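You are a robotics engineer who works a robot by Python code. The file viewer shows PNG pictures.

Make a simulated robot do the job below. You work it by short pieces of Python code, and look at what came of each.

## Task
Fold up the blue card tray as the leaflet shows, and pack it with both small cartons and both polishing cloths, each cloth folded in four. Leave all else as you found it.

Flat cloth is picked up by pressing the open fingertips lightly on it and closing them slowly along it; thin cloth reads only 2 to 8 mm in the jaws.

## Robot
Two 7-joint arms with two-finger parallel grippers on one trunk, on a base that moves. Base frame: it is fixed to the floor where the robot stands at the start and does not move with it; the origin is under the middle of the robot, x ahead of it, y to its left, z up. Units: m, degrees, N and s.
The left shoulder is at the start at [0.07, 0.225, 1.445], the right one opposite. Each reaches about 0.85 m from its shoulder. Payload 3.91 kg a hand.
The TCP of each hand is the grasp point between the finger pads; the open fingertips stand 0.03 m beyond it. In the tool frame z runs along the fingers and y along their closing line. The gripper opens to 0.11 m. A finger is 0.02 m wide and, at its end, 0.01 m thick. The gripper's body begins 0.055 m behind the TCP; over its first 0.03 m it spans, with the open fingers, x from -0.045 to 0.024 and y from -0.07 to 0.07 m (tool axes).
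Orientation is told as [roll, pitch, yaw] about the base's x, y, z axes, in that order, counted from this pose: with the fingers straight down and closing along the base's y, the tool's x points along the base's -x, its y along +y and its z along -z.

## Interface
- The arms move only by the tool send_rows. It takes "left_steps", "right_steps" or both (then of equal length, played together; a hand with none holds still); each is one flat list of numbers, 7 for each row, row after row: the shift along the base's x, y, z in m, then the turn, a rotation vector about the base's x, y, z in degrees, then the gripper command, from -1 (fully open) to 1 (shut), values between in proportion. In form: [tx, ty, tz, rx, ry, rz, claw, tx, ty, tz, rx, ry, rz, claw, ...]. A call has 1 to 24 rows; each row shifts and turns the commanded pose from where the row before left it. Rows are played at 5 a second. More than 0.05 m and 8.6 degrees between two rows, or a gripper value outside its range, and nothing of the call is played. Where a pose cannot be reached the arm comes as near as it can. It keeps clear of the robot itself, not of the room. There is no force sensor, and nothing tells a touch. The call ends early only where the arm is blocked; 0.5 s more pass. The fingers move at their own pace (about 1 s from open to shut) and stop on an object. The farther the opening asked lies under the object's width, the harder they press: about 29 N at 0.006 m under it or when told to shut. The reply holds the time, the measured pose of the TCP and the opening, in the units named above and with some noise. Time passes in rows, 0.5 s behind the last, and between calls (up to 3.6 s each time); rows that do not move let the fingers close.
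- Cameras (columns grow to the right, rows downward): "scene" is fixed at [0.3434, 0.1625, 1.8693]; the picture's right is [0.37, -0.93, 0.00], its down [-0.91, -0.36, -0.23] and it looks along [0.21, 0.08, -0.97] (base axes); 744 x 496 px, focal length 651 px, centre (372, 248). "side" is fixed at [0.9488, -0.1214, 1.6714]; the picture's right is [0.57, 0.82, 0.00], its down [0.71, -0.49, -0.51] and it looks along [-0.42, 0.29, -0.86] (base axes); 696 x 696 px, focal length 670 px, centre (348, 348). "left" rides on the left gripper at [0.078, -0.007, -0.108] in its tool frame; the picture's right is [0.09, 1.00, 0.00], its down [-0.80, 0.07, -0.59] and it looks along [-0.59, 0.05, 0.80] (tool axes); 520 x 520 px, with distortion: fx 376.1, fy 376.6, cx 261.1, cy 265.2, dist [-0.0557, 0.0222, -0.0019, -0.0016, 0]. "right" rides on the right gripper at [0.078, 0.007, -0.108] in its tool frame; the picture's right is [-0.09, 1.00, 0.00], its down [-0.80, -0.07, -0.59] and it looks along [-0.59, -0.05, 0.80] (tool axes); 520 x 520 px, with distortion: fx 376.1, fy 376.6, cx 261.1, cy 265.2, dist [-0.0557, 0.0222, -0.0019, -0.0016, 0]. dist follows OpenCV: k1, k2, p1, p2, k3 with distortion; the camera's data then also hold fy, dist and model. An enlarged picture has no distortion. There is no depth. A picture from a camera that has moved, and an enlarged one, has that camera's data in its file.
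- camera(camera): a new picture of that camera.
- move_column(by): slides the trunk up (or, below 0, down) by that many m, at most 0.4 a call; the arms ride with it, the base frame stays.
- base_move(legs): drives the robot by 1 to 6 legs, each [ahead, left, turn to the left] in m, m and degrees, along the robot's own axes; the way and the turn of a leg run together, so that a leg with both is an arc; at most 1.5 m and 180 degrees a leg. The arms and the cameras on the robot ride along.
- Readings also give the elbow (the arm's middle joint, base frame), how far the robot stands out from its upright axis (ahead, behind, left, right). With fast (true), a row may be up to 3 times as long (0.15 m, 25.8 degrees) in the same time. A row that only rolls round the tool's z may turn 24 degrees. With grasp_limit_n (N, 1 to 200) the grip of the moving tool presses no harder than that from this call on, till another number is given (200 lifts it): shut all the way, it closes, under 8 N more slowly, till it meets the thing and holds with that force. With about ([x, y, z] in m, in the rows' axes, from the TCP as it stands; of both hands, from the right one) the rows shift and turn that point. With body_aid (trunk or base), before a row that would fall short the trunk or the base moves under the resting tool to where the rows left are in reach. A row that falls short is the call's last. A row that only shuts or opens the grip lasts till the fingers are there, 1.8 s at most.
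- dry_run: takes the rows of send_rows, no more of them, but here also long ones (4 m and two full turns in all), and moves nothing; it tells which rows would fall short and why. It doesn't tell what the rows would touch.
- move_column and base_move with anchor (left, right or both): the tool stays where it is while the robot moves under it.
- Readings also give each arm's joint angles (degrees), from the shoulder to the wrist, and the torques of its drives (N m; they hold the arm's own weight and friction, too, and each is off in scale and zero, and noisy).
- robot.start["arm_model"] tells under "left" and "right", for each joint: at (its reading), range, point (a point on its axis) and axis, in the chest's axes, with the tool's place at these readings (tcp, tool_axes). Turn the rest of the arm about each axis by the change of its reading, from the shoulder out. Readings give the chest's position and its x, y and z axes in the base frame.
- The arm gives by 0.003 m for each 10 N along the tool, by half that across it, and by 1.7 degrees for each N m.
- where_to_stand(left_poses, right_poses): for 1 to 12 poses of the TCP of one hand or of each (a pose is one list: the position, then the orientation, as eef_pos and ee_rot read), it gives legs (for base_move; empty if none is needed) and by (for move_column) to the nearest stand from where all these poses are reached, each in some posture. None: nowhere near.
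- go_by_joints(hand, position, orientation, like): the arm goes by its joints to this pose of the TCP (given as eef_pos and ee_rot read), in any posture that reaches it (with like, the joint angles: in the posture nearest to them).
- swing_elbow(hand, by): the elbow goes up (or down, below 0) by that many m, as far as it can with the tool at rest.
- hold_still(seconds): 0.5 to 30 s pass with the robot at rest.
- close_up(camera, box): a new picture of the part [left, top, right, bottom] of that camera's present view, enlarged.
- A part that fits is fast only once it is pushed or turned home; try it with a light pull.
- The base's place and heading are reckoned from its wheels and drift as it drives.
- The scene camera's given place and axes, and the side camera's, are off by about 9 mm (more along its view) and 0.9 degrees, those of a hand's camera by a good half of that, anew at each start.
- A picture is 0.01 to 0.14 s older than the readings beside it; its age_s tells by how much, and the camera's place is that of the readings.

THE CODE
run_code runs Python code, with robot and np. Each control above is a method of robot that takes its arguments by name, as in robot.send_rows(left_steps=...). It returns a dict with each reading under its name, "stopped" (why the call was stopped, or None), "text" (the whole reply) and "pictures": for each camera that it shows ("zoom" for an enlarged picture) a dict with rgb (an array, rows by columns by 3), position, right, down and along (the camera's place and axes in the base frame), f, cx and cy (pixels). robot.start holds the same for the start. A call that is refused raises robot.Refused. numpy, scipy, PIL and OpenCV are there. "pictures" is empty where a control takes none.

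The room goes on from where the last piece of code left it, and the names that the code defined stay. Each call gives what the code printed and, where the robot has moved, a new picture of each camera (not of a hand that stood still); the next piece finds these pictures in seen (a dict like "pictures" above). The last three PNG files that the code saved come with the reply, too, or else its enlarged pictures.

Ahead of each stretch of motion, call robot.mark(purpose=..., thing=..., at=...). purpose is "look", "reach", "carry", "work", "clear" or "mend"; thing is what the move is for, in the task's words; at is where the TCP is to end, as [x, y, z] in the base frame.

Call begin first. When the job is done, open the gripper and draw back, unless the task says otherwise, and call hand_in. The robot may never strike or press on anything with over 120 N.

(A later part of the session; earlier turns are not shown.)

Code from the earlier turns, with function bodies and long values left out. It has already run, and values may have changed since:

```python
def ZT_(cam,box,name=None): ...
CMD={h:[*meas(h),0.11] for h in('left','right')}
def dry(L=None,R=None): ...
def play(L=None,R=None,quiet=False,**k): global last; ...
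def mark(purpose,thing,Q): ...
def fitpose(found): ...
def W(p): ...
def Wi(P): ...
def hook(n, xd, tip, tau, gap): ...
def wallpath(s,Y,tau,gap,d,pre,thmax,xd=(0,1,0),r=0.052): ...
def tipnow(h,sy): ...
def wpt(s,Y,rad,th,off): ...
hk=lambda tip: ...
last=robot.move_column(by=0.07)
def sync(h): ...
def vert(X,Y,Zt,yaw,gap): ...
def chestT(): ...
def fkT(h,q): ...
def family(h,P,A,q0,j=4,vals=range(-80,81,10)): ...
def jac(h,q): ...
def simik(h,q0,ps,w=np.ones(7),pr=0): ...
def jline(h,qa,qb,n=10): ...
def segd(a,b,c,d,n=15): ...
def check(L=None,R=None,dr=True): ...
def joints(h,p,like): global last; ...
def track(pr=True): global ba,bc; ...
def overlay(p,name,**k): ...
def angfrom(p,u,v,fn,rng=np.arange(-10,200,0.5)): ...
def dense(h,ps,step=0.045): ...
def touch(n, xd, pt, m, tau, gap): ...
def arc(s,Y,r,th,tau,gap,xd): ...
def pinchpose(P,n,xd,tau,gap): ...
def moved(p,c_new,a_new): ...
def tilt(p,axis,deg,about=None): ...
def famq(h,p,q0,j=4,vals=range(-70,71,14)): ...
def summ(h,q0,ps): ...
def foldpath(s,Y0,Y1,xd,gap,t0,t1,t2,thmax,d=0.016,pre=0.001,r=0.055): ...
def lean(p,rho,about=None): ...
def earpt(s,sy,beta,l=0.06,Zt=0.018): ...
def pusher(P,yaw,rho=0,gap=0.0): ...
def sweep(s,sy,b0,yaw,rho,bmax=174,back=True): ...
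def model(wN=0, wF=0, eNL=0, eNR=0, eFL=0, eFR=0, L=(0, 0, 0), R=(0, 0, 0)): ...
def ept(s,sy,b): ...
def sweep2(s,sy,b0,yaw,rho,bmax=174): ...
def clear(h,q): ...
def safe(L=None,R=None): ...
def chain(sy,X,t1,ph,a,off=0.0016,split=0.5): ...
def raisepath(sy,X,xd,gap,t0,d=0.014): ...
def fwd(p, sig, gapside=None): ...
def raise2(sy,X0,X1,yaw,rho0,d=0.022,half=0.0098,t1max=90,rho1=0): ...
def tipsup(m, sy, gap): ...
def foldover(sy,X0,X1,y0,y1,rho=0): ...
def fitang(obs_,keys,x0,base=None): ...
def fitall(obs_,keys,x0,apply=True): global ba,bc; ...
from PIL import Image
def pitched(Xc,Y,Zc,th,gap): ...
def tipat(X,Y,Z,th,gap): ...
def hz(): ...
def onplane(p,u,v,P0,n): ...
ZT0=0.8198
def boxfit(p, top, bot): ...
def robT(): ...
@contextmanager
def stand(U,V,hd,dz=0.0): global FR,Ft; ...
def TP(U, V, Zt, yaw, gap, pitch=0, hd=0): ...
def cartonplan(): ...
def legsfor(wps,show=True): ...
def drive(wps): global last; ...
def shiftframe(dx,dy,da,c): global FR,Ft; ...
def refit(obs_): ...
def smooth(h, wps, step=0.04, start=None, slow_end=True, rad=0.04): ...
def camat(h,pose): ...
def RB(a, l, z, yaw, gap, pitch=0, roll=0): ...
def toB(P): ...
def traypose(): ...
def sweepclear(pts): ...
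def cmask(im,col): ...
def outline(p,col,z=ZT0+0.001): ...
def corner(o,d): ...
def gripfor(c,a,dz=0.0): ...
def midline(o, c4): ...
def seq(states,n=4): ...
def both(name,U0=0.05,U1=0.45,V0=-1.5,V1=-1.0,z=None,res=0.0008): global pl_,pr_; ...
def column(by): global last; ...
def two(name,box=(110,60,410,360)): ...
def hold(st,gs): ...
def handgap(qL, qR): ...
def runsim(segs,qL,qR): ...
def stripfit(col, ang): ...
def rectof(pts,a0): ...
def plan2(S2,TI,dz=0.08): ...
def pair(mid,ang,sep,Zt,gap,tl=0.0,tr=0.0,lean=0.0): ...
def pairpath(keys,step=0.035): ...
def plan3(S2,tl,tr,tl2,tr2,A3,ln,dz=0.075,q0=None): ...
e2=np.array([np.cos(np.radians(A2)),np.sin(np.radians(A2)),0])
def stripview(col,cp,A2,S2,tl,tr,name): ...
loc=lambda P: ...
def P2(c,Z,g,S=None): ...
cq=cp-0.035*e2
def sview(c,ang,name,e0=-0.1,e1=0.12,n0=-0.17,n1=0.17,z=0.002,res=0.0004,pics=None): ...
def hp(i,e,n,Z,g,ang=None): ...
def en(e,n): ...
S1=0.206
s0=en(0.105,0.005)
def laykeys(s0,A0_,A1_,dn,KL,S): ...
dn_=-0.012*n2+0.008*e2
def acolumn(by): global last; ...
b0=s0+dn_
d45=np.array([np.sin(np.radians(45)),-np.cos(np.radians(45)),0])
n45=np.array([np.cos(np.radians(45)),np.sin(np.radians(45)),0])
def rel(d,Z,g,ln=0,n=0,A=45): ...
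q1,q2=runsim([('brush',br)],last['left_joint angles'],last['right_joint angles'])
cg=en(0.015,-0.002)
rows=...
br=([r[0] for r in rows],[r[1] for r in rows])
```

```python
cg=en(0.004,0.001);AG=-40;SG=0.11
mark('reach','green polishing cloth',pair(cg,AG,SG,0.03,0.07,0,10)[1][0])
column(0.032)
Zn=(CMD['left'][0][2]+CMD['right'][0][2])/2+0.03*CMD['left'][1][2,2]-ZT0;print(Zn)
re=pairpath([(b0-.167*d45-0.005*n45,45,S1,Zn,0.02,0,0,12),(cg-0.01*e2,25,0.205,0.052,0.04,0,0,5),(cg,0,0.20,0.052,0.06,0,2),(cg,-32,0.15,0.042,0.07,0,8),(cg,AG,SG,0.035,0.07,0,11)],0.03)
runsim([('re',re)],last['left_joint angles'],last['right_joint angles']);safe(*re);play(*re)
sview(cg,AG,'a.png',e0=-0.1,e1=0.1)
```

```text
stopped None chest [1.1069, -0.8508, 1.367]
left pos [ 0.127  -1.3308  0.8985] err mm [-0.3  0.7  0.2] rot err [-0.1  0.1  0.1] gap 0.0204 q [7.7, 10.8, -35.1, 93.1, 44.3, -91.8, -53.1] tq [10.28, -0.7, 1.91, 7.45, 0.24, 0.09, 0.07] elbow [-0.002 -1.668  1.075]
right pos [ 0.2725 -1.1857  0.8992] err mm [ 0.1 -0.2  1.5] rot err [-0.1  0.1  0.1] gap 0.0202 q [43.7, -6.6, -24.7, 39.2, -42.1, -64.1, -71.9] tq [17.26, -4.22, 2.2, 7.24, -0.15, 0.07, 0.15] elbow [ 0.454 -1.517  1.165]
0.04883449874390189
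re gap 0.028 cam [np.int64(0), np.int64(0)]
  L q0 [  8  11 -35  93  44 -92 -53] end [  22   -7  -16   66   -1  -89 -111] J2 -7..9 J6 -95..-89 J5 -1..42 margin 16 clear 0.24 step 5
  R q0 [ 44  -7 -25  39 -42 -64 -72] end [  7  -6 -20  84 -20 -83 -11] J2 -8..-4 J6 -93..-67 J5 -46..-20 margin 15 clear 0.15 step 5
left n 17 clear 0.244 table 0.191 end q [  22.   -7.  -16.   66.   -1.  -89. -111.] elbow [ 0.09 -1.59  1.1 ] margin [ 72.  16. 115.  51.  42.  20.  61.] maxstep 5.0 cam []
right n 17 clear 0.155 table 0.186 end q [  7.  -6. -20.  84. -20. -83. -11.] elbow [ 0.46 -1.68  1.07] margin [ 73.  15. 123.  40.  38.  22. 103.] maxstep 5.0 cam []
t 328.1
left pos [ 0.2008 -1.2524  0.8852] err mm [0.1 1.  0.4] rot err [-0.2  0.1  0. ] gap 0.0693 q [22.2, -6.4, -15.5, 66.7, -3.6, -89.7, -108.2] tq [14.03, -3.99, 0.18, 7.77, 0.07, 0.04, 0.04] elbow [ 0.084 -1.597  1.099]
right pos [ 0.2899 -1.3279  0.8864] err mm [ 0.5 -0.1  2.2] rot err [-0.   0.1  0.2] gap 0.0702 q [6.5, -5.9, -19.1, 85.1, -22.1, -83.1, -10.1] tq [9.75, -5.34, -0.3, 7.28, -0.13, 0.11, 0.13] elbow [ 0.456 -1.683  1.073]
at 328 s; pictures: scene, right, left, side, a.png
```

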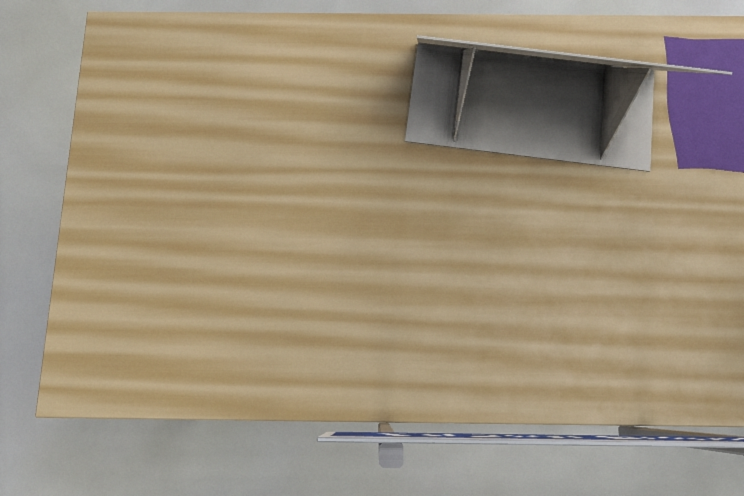

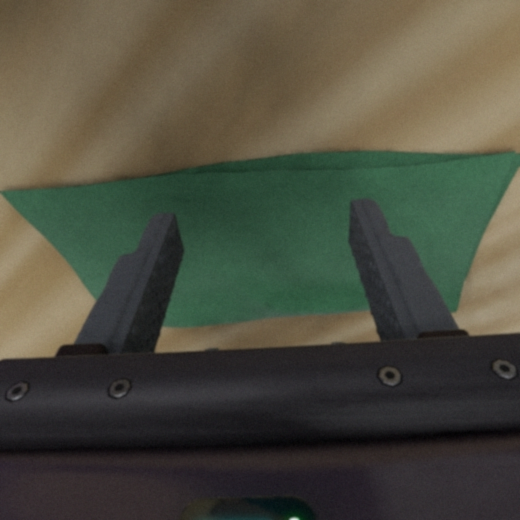

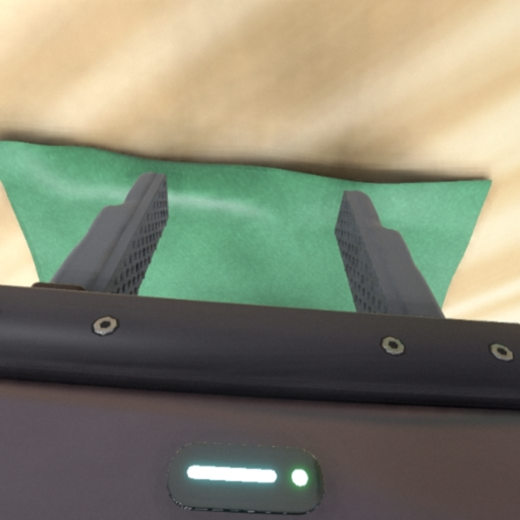

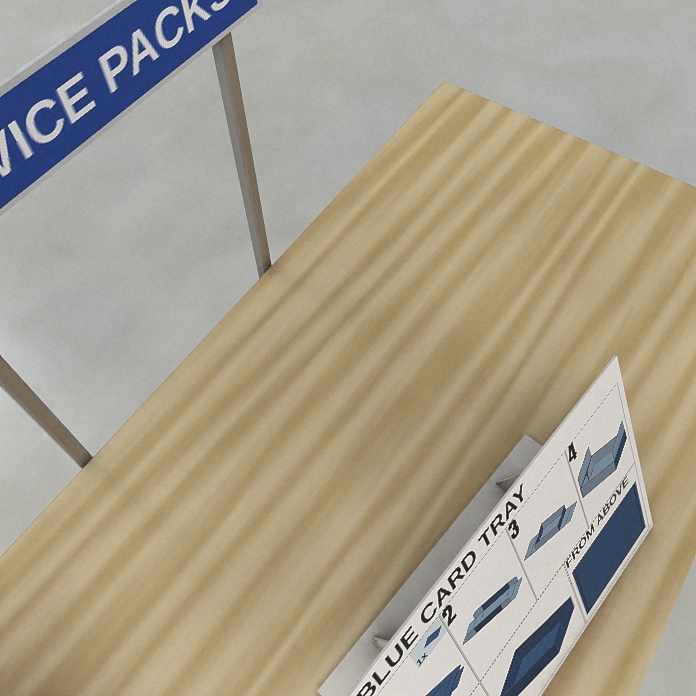

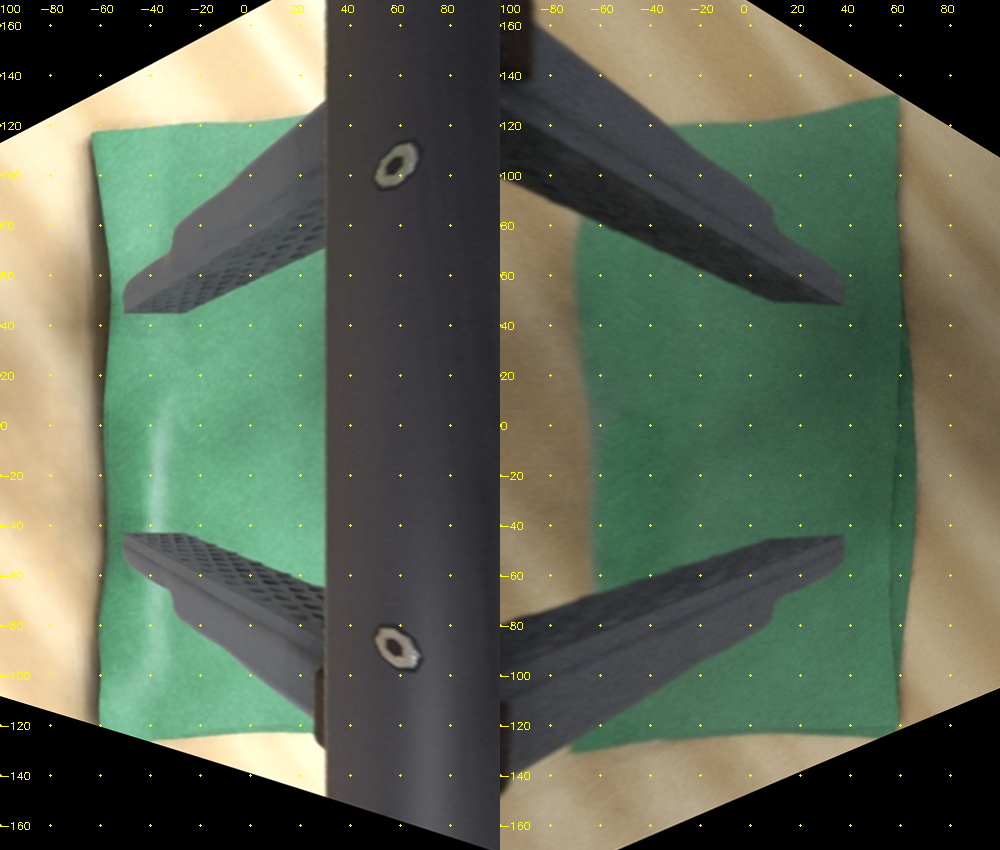

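```python
eg=np.array([np.cos(np.radians(AG)),np.sin(np.radians(AG)),0]);ng=np.array([-eg[1],eg[0],0])
c2=cg+0.0014*eg-0.001*ng;S2=0.111;A2=AG;TL=0;TR=13
def P2(c,Z,g,S=None,tr=None):
    s=pair(c,A2,S or S2,Z,g,TL,TR if tr is None else tr);s[1][0][2]+=0.001;return s
rows=[P2(c2,0.026,0.056,tr=12),P2(c2,0.015,0.046),P2(c2,0.007,0.046),P2(c2,0.002,0.046),P2(c2,0.0,0.046)]
dn=([r[0] for r in rows],[r[1] for r in rows]);safe(*dn);play(*dn)
Image.fromarray(ZT_('right',[150,130,380,270])['rgb']).save('a.png');Image.fromarray(ZT_('left',[150,110,380,250])['rgb']).save('b.png')
```

```text
left n 5 clear 0.253 table 0.160 end q [  23.   -6.  -16.   60.   -3.  -83. -108.] elbow [ 0.09 -1.59  1.1 ] margin [ 88.  17. 131.  58.  80.  27.  64.] maxstep 2.0 cam []
right n 5 clear 0.292 table 0.155 end q [  7.  -4. -21.  80. -21. -75. -10.] elbow [ 0.47 -1.68  1.07] margin [ 72.  18. 126.  60.  62.  35. 162.] maxstep 3.0 cam []
t 329.5
left pos [ 0.2009 -1.254   0.8516] err mm [0.2 0.8 1.8] rot err [0.1 0.  0.1] gap 0.0463 q [22.7, -6.2, -16.0, 60.7, -3.9, -83.8, -107.5] tq [13.15, -3.92, 0.36, 6.35, -0.02, 0.06, 0.01] elbow [ 0.083 -1.594  1.1  ]
right pos [ 0.2917 -1.3306  0.8524] err mm [ 0.7 -0.2  2.4] rot err [0.1 0.2 0.2] gap 0.0461 q [5.8, -3.8, -20.1, 81.1, -21.2, -75.4, -10.4] tq [9.15, -4.97, 0.02, 6.75, -0.16, 0.08, 0.11] elbow [ 0.466 -1.687  1.072]
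at 329 s; pictures: scene, right, left, side, a.png, b.png
```

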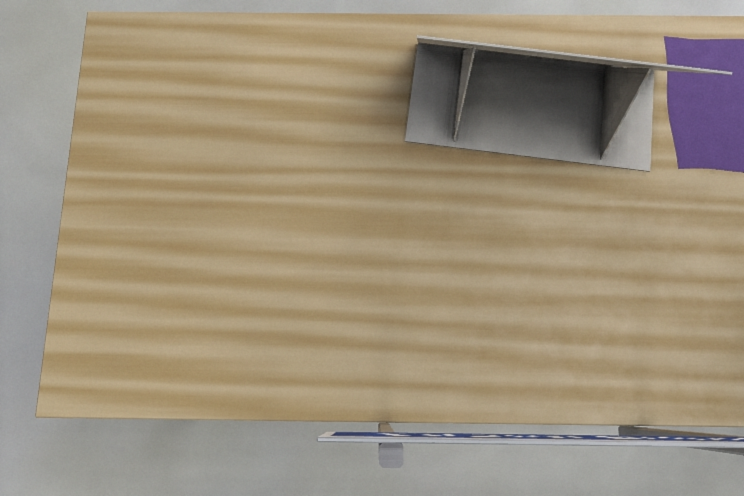

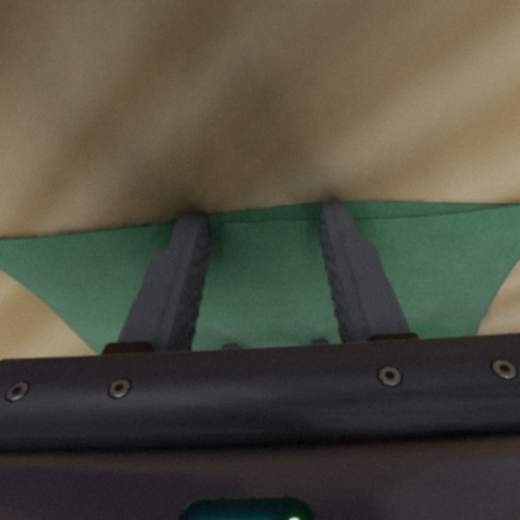

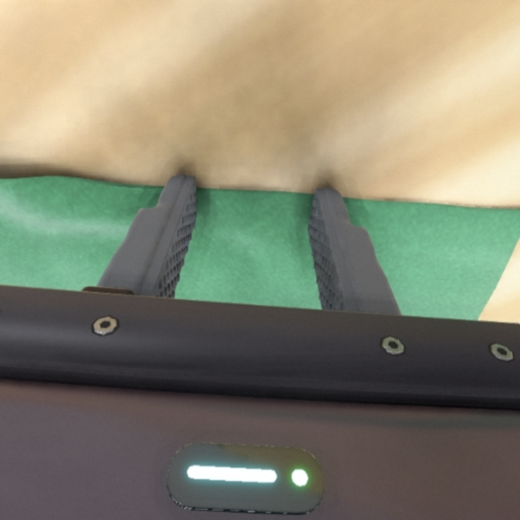

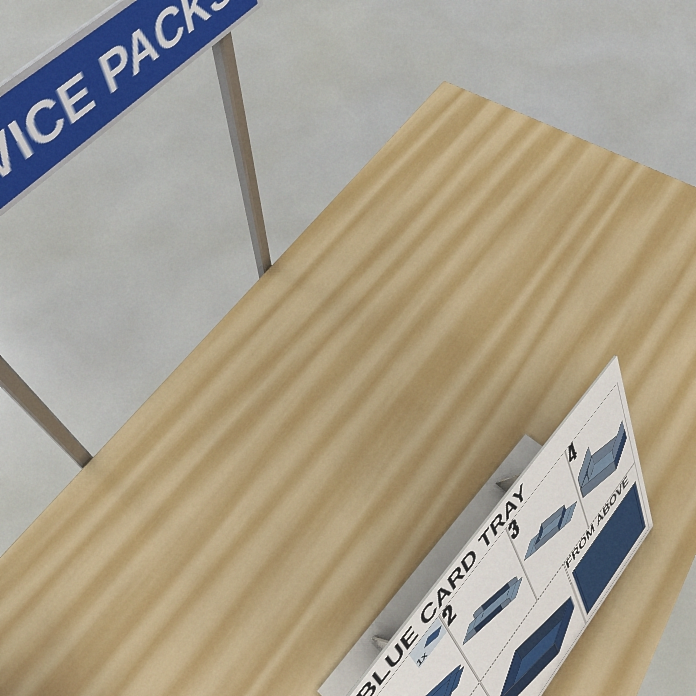

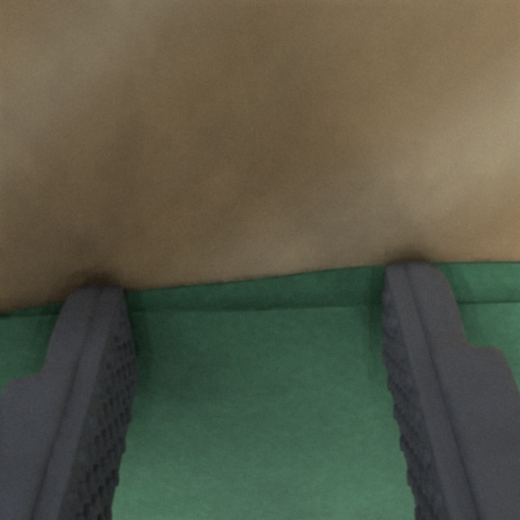

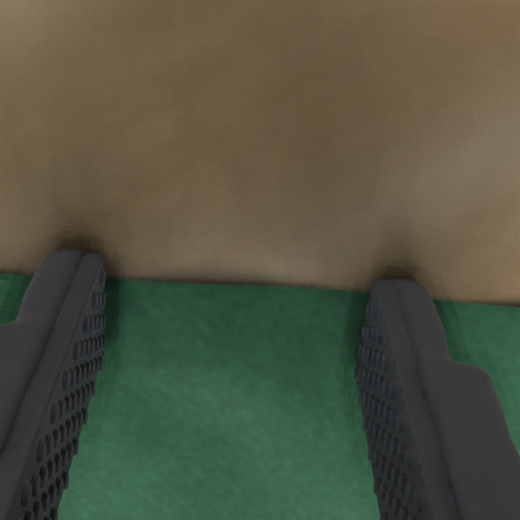

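```python
st=P2(c2,0.0,0.046)
mark('work','green polishing cloth',st[1][0])
play(*hold(st,[0.041,0.036,0.031,0.026,0.021,0.016,0.011,0.006,0,0,0]))
Image.fromarray(ZT_('right',[150,130,380,290])['rgb']).save('a.png');Image.fromarray(ZT_('left',[150,110,380,270])['rgb']).save('b.png')
```

```text
t 334.2
left pos [ 0.2011 -1.2544  0.8524] err mm [0.3 0.4 2.6] rot err [ 0.2 -0.1  0.1] gap 0.0068 q [22.6, -6.3, -15.8, 60.9, -4.0, -83.9, -107.5] tq [12.45, -2.95, 0.52, 5.93, 0.02, 0.21, 0.05] elbow [ 0.084 -1.594  1.1  ]
right pos [ 0.2922 -1.3309  0.852 ] err mm [ 1.2 -0.4  2. ] rot err [-0.1  0.2  0.2] gap 0.0 q [5.8, -3.9, -19.8, 81.0, -21.4, -75.5, -10.5] tq [9.26, -4.53, 0.09, 7.47, -0.21, 0.15, 0.1] elbow [ 0.466 -1.687  1.072]
at 334 s; pictures: scene, right, left, side, a.png, b.png
```

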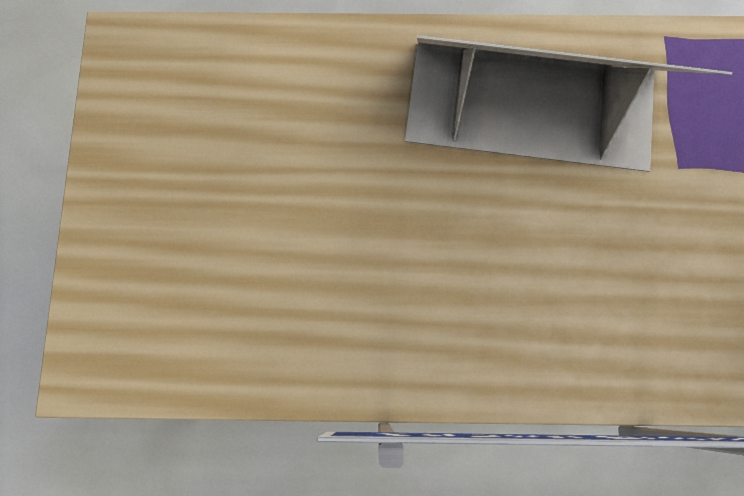

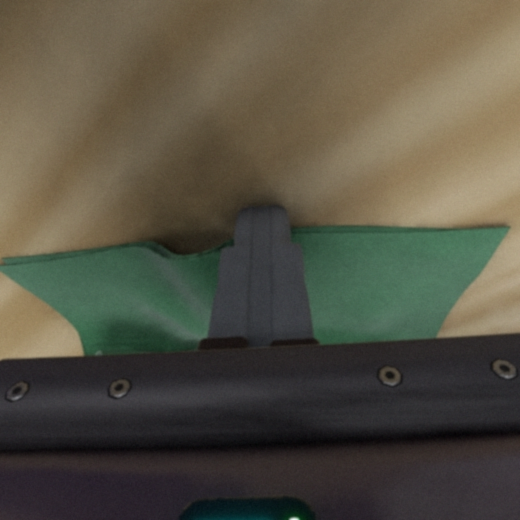

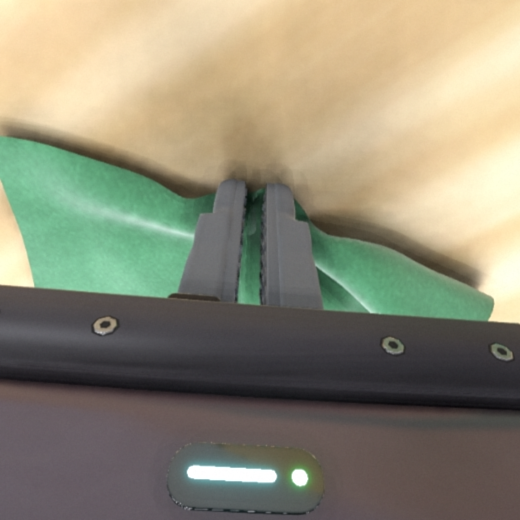

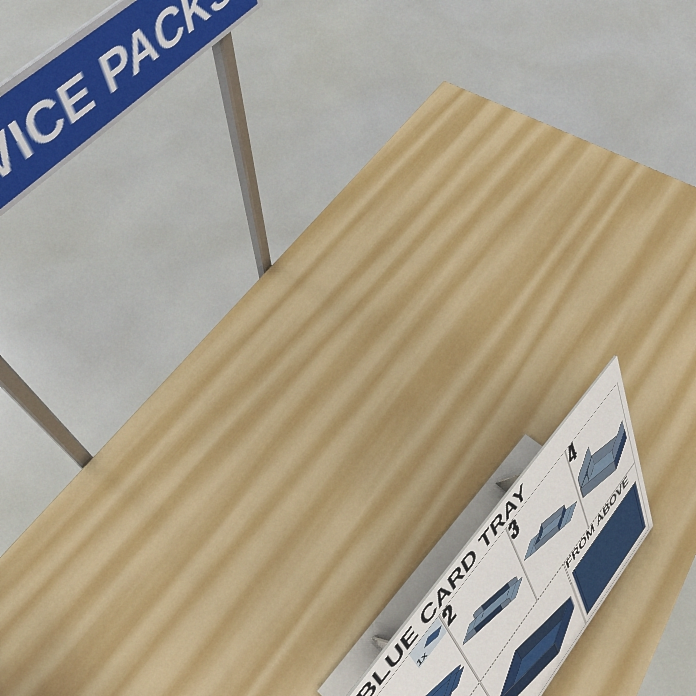

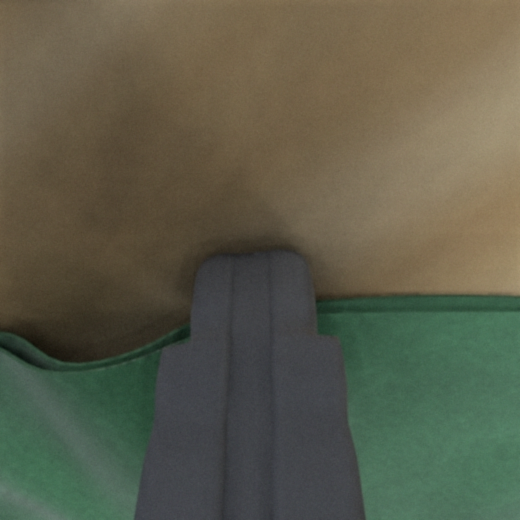

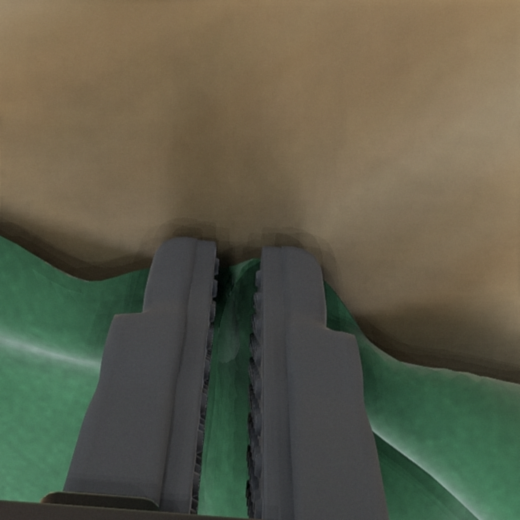

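```python
sview(cg,AG,'a.png',e0=-0.1,e1=0.1)
Image.fromarray(ZT_('right',[60,190,260,370])['rgb']).save('b.png');Image.fromarray(ZT_('left',[240,150,520,330])['rgb']).save('c.png')
```

```text
at 334 s; pictures: a.png, b.png, c.png
```

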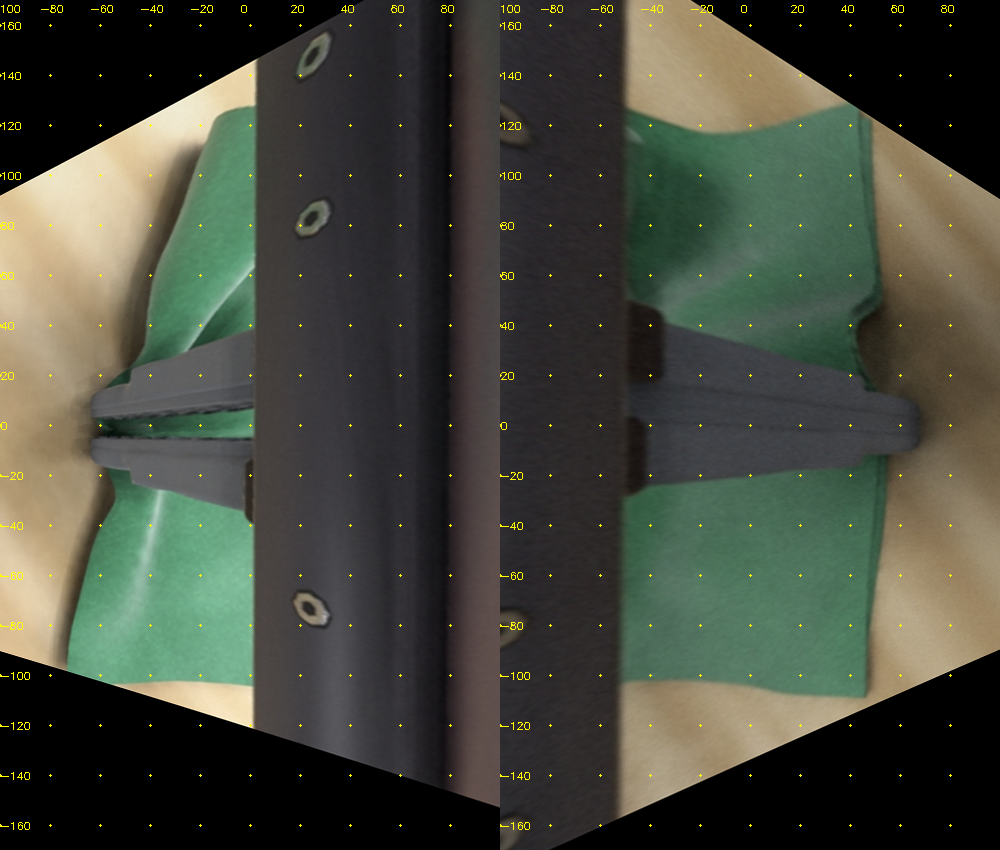

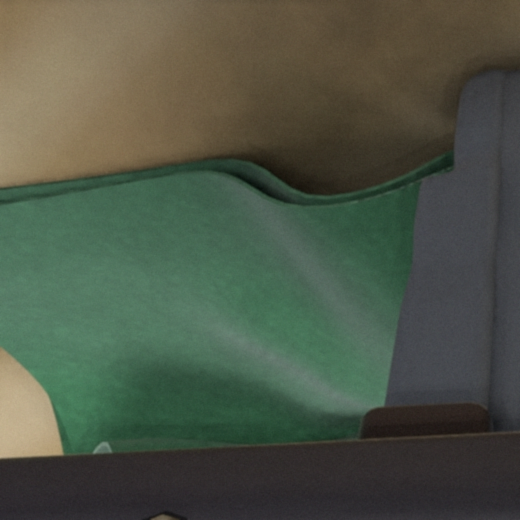

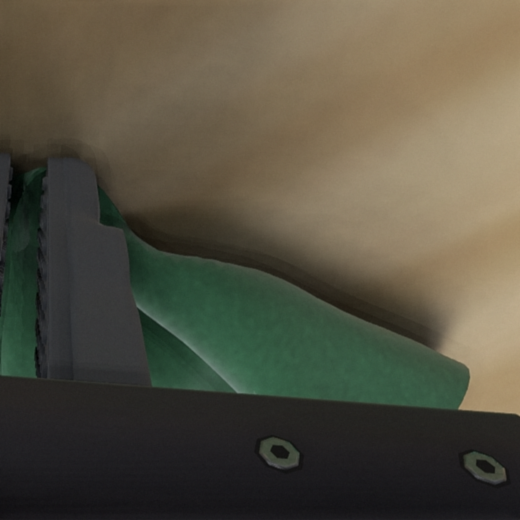

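```python
def gp(i,e,n,Z,g,t=0,lean=0,A=None):
    s=pair([0,0],AG if A is None else A,0,Z,g,t,t,lean)[i];s[0][:2]+=(cg+e*eg+n*ng)[:2];return s
Lr=[gp(0,-0.054,-0.001,Z,0) for Z in(0.002,0.006,0.012,0.019,0.025,0.028)]
Rr=[gp(1,e,n,Z,g,13) for e,n,Z,g in[(0.057,-0.001,0.008,0),(0.057,0,0.02,0),(0.056,0.002,0.032,0.02),(0.054,0.004,0.038,0.045),(0.053,0.005,0.04,0.06),(0.053,0.005,0.04,0.06)]]
runsim([('lift',(Lr,Rr))],last['left_joint angles'],last['right_joint angles']);safe(Lr,Rr)
mark('mend','green polishing cloth',Rr[-1][0]);play(Lr,Rr)
sview(cg,AG,'a.png',e0=-0.1,e1=0.1)
```

```text
lift gap 0.033 cam [np.int64(0), np.int64(0)]
  L q0 [  23   -6  -16   61   -4  -84 -108] end [  22   -6  -15   65   -4  -88 -108] J2 -6..-6 J6 -88..-84 J5 -4..-4 margin 17 clear 0.25 step 1
  R q0 [  6  -4 -20  81 -21 -76 -10] end [  7  -6 -18  85 -23 -81 -11] J2 -6..-4 J6 -81..-76 J5 -23..-21 margin 17 clear 0.29 step 2
left n 6 clear 0.253 table 0.162 end q [  22.   -6.  -15.   65.   -4.  -88. -108.] elbow [ 0.09 -1.59  1.1 ] margin [ 88.  17. 132.  58.  80.  27.  64.] maxstep 1.0 cam []
right n 6 clear 0.286 table 0.162 end q [  7.  -6. -18.  85. -23. -81. -11.] elbow [ 0.46 -1.68  1.07] margin [ 72.  17. 127.  59.  61.  34. 161.] maxstep 2.0 cam []
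t 335.8
left pos [ 0.2008 -1.2543  0.8782] err mm [-0.   0.5  0.4] rot err [ 0.1 -0.1  0.1] gap 0.0018 q [21.8, -6.2, -15.5, 66.2, -4.7, -88.5, -107.1] tq [14.68, -4.26, 0.36, 7.48, 0.02, 0.03, 0.03] elbow [ 0.083 -1.598  1.098]
right pos [ 0.2925 -1.3233  0.8913] err mm [0.7 0.  2.3] rot err [-0.1  0.1  0.2] gap 0.0601 q [5.9, -6.3, -17.3, 86.1, -23.3, -82.1, -10.8] tq [9.78, -5.22, -0.53, 7.62, -0.13, 0.1, 0.14] elbow [ 0.454 -1.687  1.073]
at 336 s; pictures: scene, right, left, side, a.png
```

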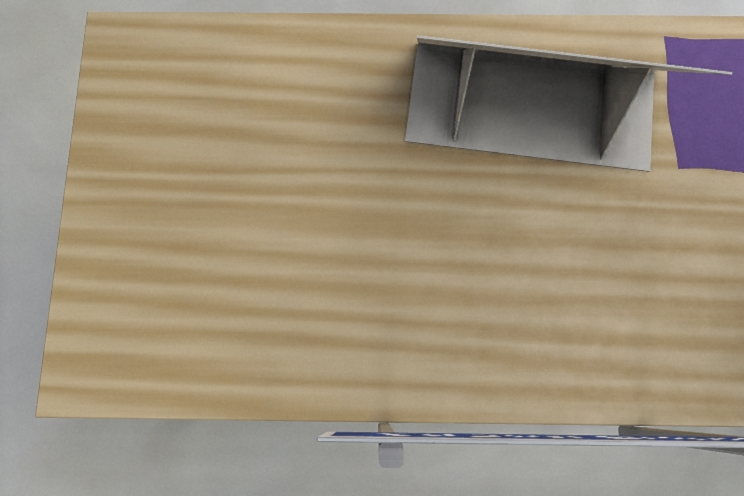

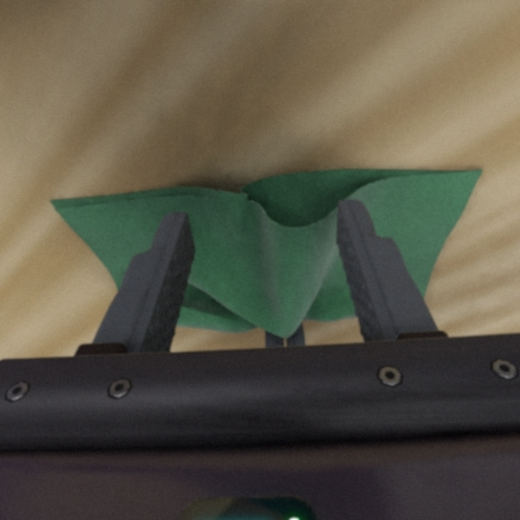

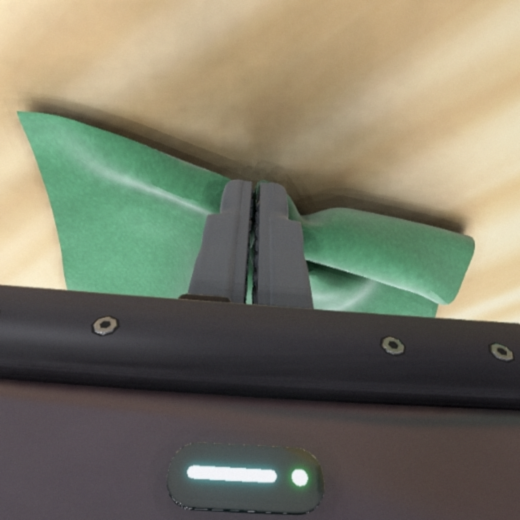

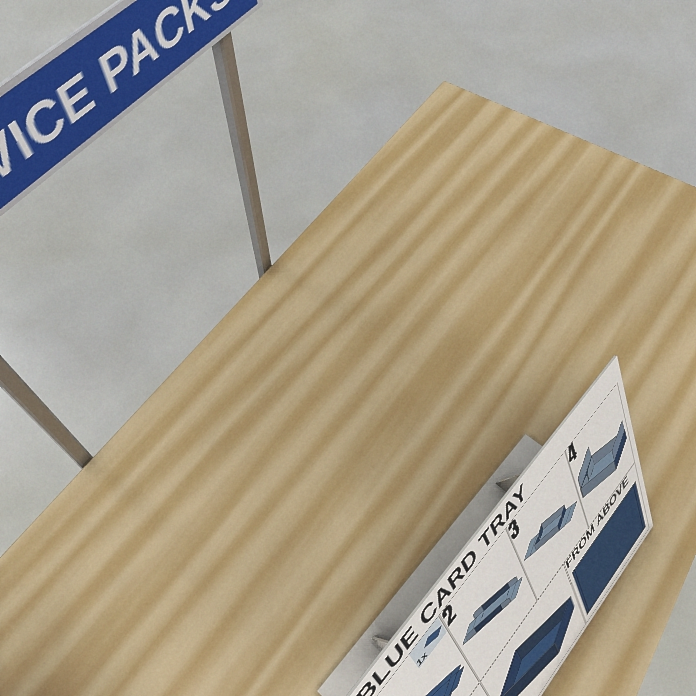

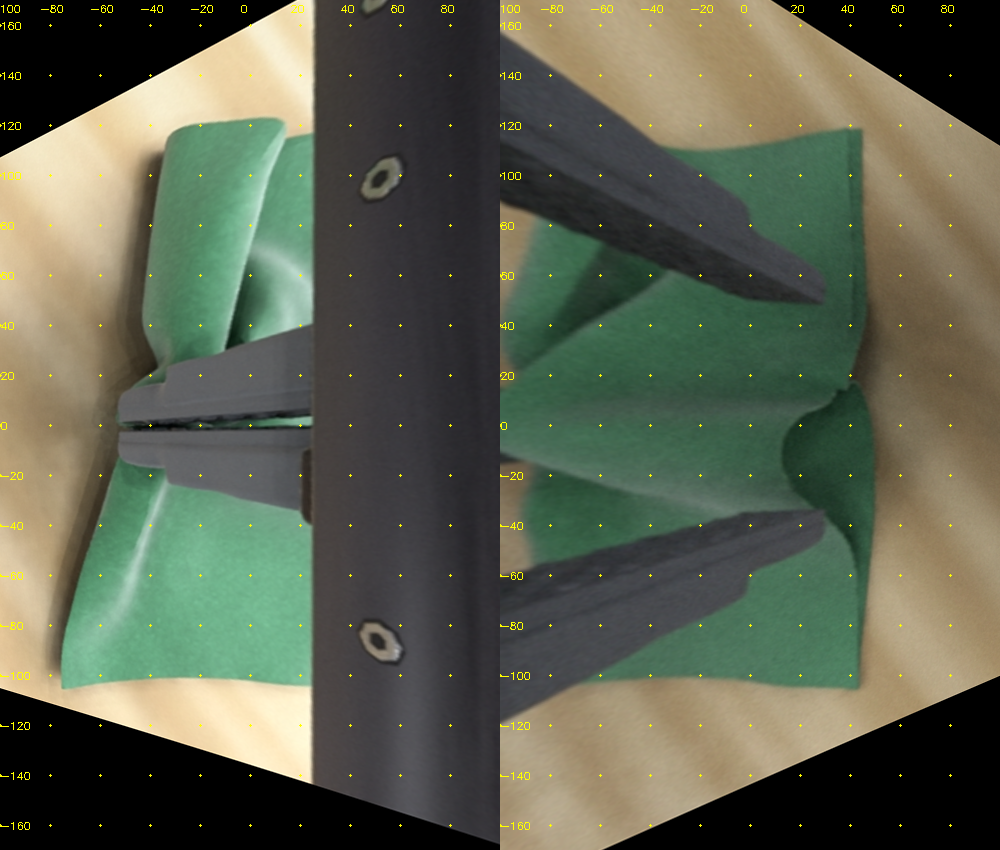

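```python
Image.fromarray(ZT_('right',[160,150,380,370])['rgb']).resize((900,900),Image.LANCZOS).save('a.png');Image.fromarray(ZT_('left',[160,120,500,340])['rgb']).resize((1040,673),Image.LANCZOS).save('b.png')
```

```text
at 336 s; pictures: a.png, b.png
```

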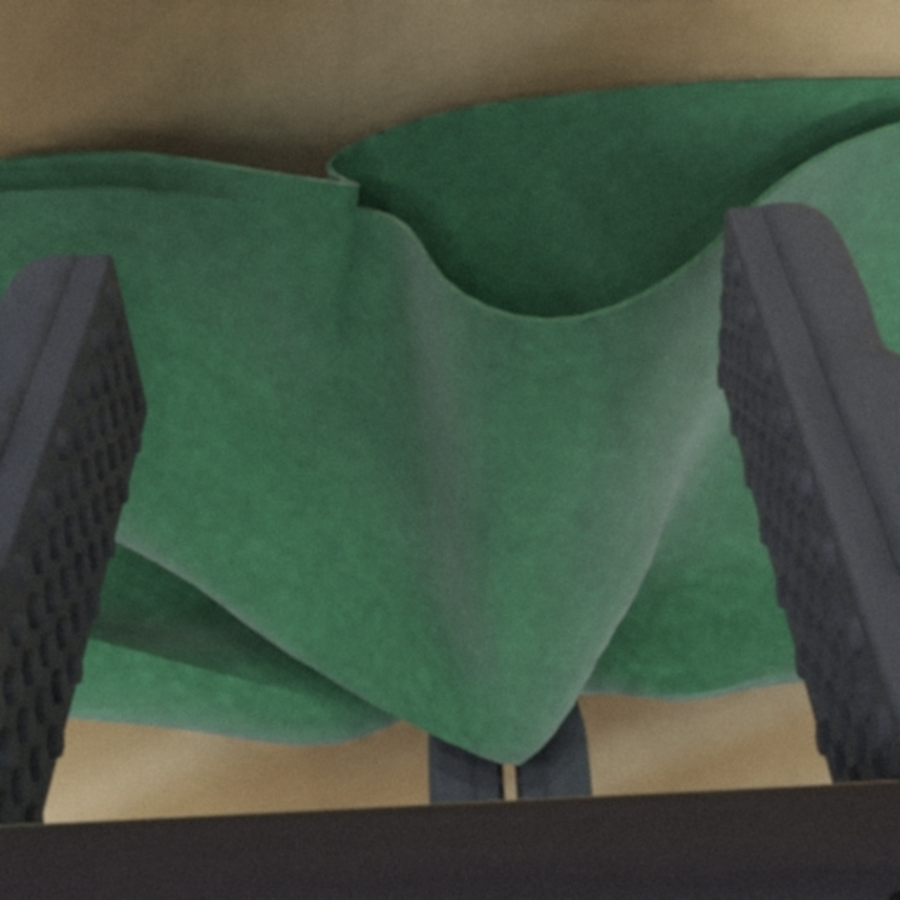

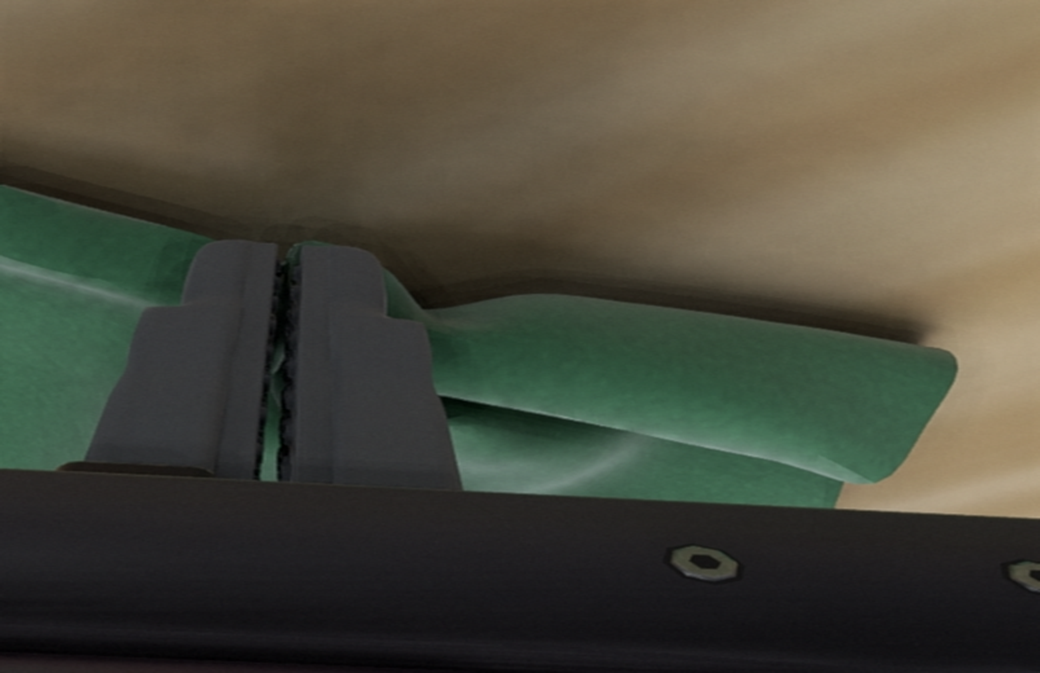

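```python
Rr=[gp(1,e,n,Z,g,14) for e,n,Z,g in[(0.044,0.006,0.032,0.072),(0.036,0.007,0.02,0.072),(0.0345,0.007,0.01,0.072),(0.0345,0.007,0.007,0.066),(0.0345,0.007,0.006,0.058),(0.0345,0.007,0.005,0.05),(0.0345,0.007,0.003,0.046),(0.0345,0.007,0.0012,0.046)]]
Ls=[CMD['left']]*len(Rr)
runsim([('dn',(Ls,Rr))],last['left_joint angles'],last['right_joint angles']);safe(None,Rr)
mark('work','green polishing cloth',Rr[-1][0]);play(None,Rr)
Image.fromarray(ZT_('right',[150,130,380,330])['rgb']).save('a.png')
```

```text
dn gap 0.020 cam [np.int64(0), np.int64(0)]
  L q0 [  22   -6  -16   66   -5  -88 -107] end [  22   -6  -15   65   -5  -88 -107] J2 -6..-6 J6 -88..-88 J5 -5..-5 margin 17 clear 0.25 step 1
  R q0 [  6  -6 -17  86 -23 -82 -11] end [ 10  -5 -21  75 -20 -73 -10] J2 -6..-5 J6 -79..-73 J5 -22..-20 margin 17 clear 0.28 step 4
right n 8 clear 0.281 table 0.154 end q [ 10.  -5. -21.  75. -20. -73. -10.] elbow [ 0.46 -1.66  1.08] margin [ 74.  17. 126.  62.  62.  36. 162.] maxstep 4.0 cam []
t 338.3
left pos [ 0.2008 -1.2541  0.8783] err mm [-0.1  0.8  0.5] rot err [ 0.1 -0.1  0.1] gap 0.0018 q [21.8, -6.2, -15.5, 66.1, -4.7, -88.5, -107.1] tq [14.37, -4.04, 0.35, 7.63, 0.01, -0.03, 0.01] elbow [ 0.084 -1.597  1.098]
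right pos [ 0.2798 -1.3103  0.8529] err mm [ 0.5 -0.1  2.8] rot err [0.3 0.2 0.2] gap 0.0485 q [9.4, -5.1, -20.5, 76.5, -20.4, -73.5, -10.4] tq [9.32, -4.65, 0.01, 7.15, -0.13, 0.27, 0.15] elbow [ 0.46  -1.668  1.076]
at 338 s; pictures: scene, right, side, a.png
```

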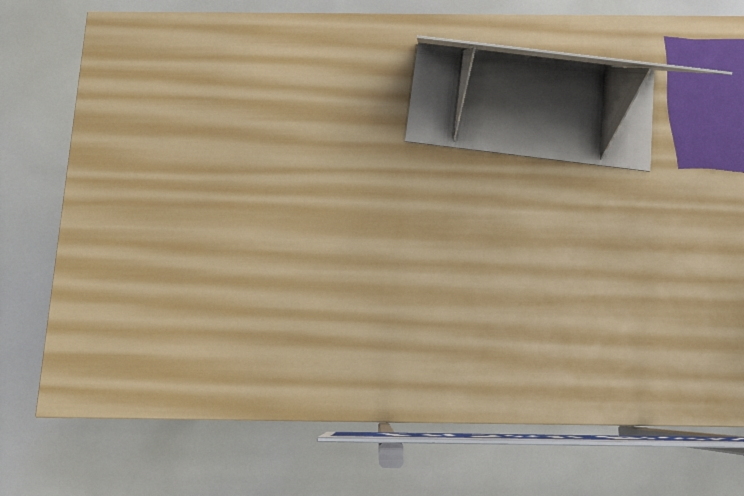

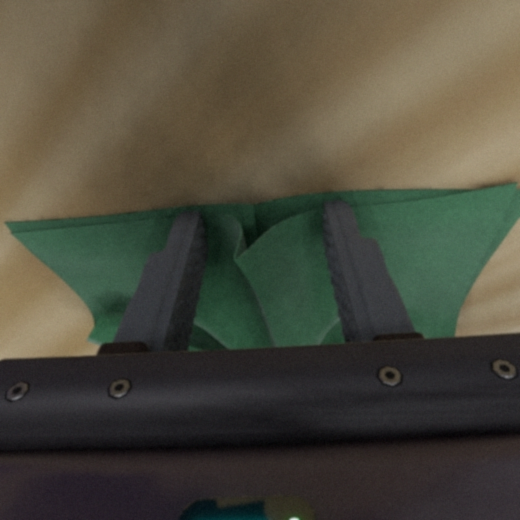

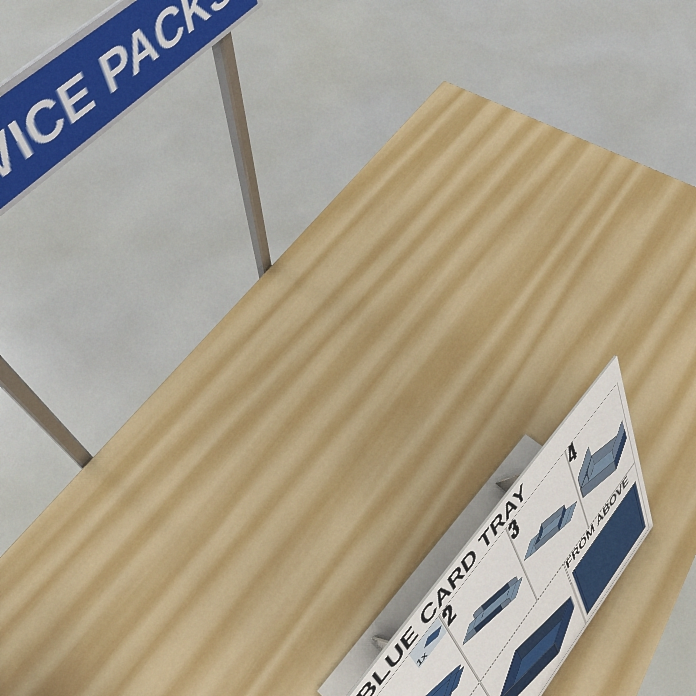

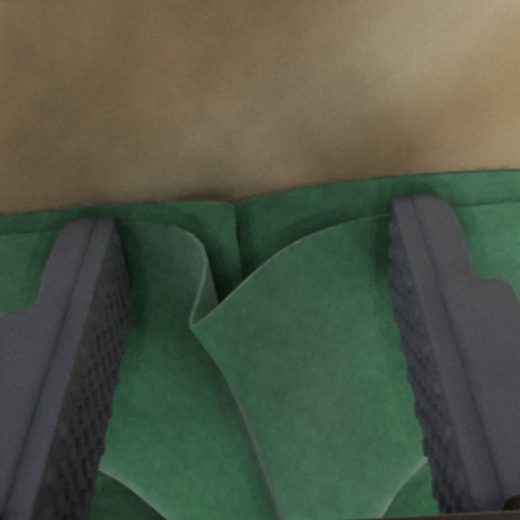

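```python
Rr=[gp(1,0.0345,0.007,-0.0006,g,14) for g in(0.046,0.042,0.037,0.032,0.027,0.022,0.017,0.012,0.006,0,0,0)]
play(None,Rr)
Image.fromarray(ZT_('right',[150,130,380,330])['rgb']).save('a.png')
```

```text
t 344.0
left pos [ 0.2008 -1.2542  0.8785] err mm [-0.   0.6  0.7] rot err [ 0.1 -0.1  0.1] gap 0.0018 q [21.9, -6.3, -15.5, 66.0, -4.7, -88.4, -107.1] tq [14.37, -3.64, 0.26, 7.69, 0.04, 0.0, 0.06] elbow [ 0.084 -1.597  1.098]
right pos [ 0.2794 -1.31    0.8527] err mm [0.1 0.2 4.4] rot err [0.3 0.2 0.2] gap 0.0032 q [9.6, -5.1, -20.5, 76.2, -20.5, -73.3, -10.5] tq [7.99, -3.94, 0.11, 5.29, -0.13, 0.08, 0.11] elbow [ 0.459 -1.668  1.076]
at 344 s; pictures: scene, right, side, a.png
```

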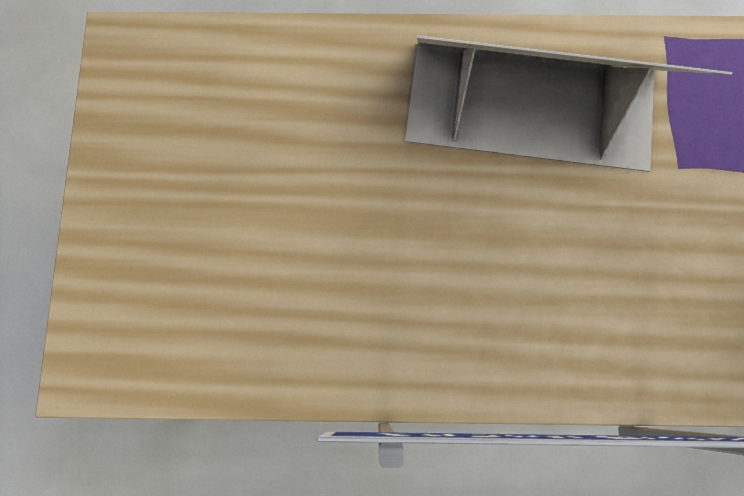

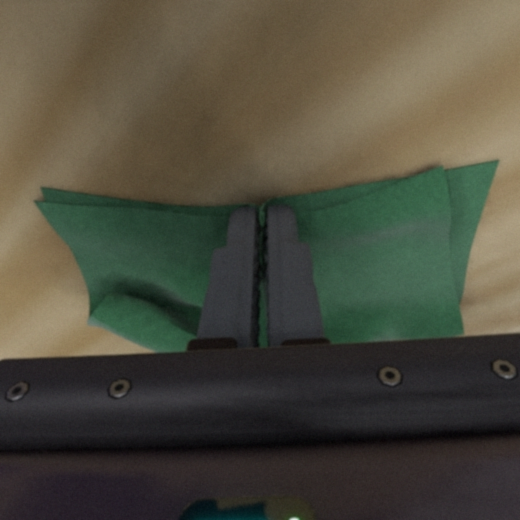

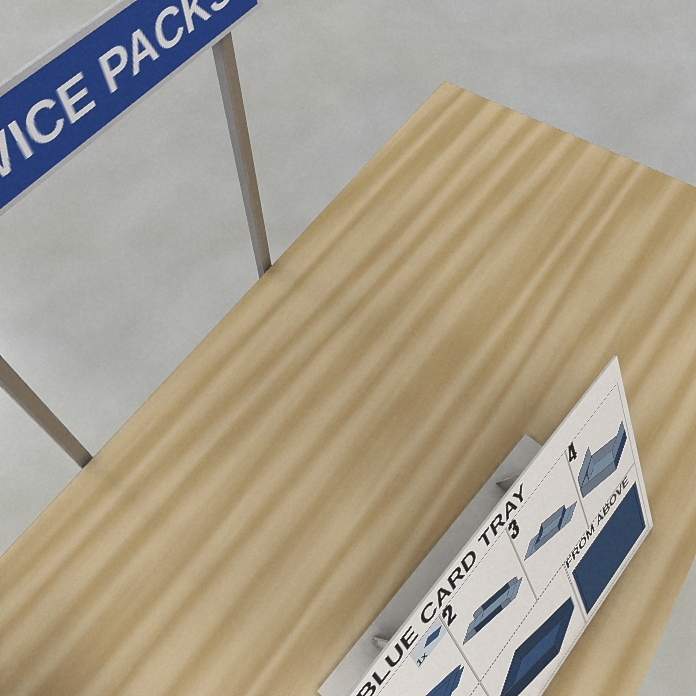

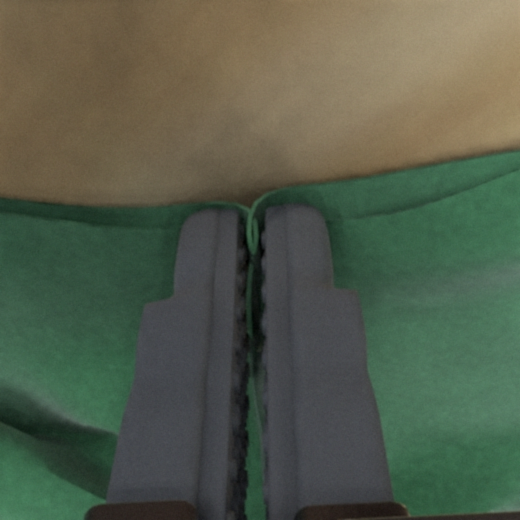

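```python
CMD['right'][0]=CMD['right'][0]+[0.0005,0,0.002]
Lr=[gp(0,e,0.0,Z,0) for e,Z in[(-0.054,0.028),(-0.055,0.029),(-0.056,0.032),(-0.057,0.038),(-0.058,0.044),(-0.058,0.048)]]
Rr=[gp(1,e,n,Z,0,14) for e,n,Z in[(0.035,0.007,0.005),(0.036,0.006,0.012),(0.038,0.004,0.021),(0.040,0.002,0.03),(0.041,0.001,0.037),(0.041,0.0,0.041)]]
safe(Lr,Rr);mark('carry','green polishing cloth',Rr[-1][0]+[0,0,0.08]);play(Lr,Rr)
column(0.08)
two('a.png',(60,40,460,360))
```

```text
left n 6 clear 0.249 table 0.188 end q [  23.   -6.  -14.   68.   -5.  -91. -108.] elbow [ 0.09 -1.59  1.1 ] margin [ 89.  17. 132.  63.  79.  24.  64.] maxstep 1.0 cam []
right n 6 clear 0.282 table 0.158 end q [  8.  -7. -19.  84. -22. -80. -10.] elbow [ 0.45 -1.68  1.07] margin [ 74.  16. 126.  60.  62.  35. 162.] maxstep 2.0 cam []
t 345.6
left pos [ 0.1984 -1.2507  0.8987] err mm [-0.1  0.8  0.9] rot err [ 0.  -0.1  0.1] gap 0.0018 q [22.1, -6.3, -14.7, 69.0, -5.4, -91.7, -107.1] tq [14.33, -3.23, 0.51, 7.53, 0.05, 0.02, 0.0] elbow [ 0.083 -1.596  1.099]
right pos [ 0.2796 -1.3201  0.8895] err mm [-0.2 -0.3 -0.4] rot err [0.2 0.2 0.2] gap 0.0032 q [6.7, -6.3, -19.0, 84.8, -22.4, -80.1, -9.9] tq [9.89, -4.94, -0.08, 7.13, -0.19, 0.09, 0.11] elbow [ 0.454 -1.682  1.074]
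stopped None chest [1.1076, -0.851, 1.4449]
left pos [ 0.1989 -1.2501  0.9758] err mm [-0.1  0.8  0.9] rot err [ 0.  -0.1  0.1] gap 0.0018 q [22.1, -6.5, -15.5, 68.8, -0.9, -91.6, -110.8] tq [15.02, -2.77, 0.15, 8.02, 0.04, -0.02, 0.07] elbow [ 0.085 -1.597  1.177]
right pos [ 0.2799 -1.3195  0.9673] err mm [-0.2 -0.3 -0.4] rot err [0.3 0.2 0.2] gap 0.0032 q [6.6, -6.4, -19.0, 84.8, -21.8, -80.1, -10.5] tq [8.91, -5.55, 0.02, 7.58, -0.28, -0.01, 0.08] elbow [ 0.454 -1.683  1.152]
at 347 s; pictures: scene, right, left, side, a.png
```

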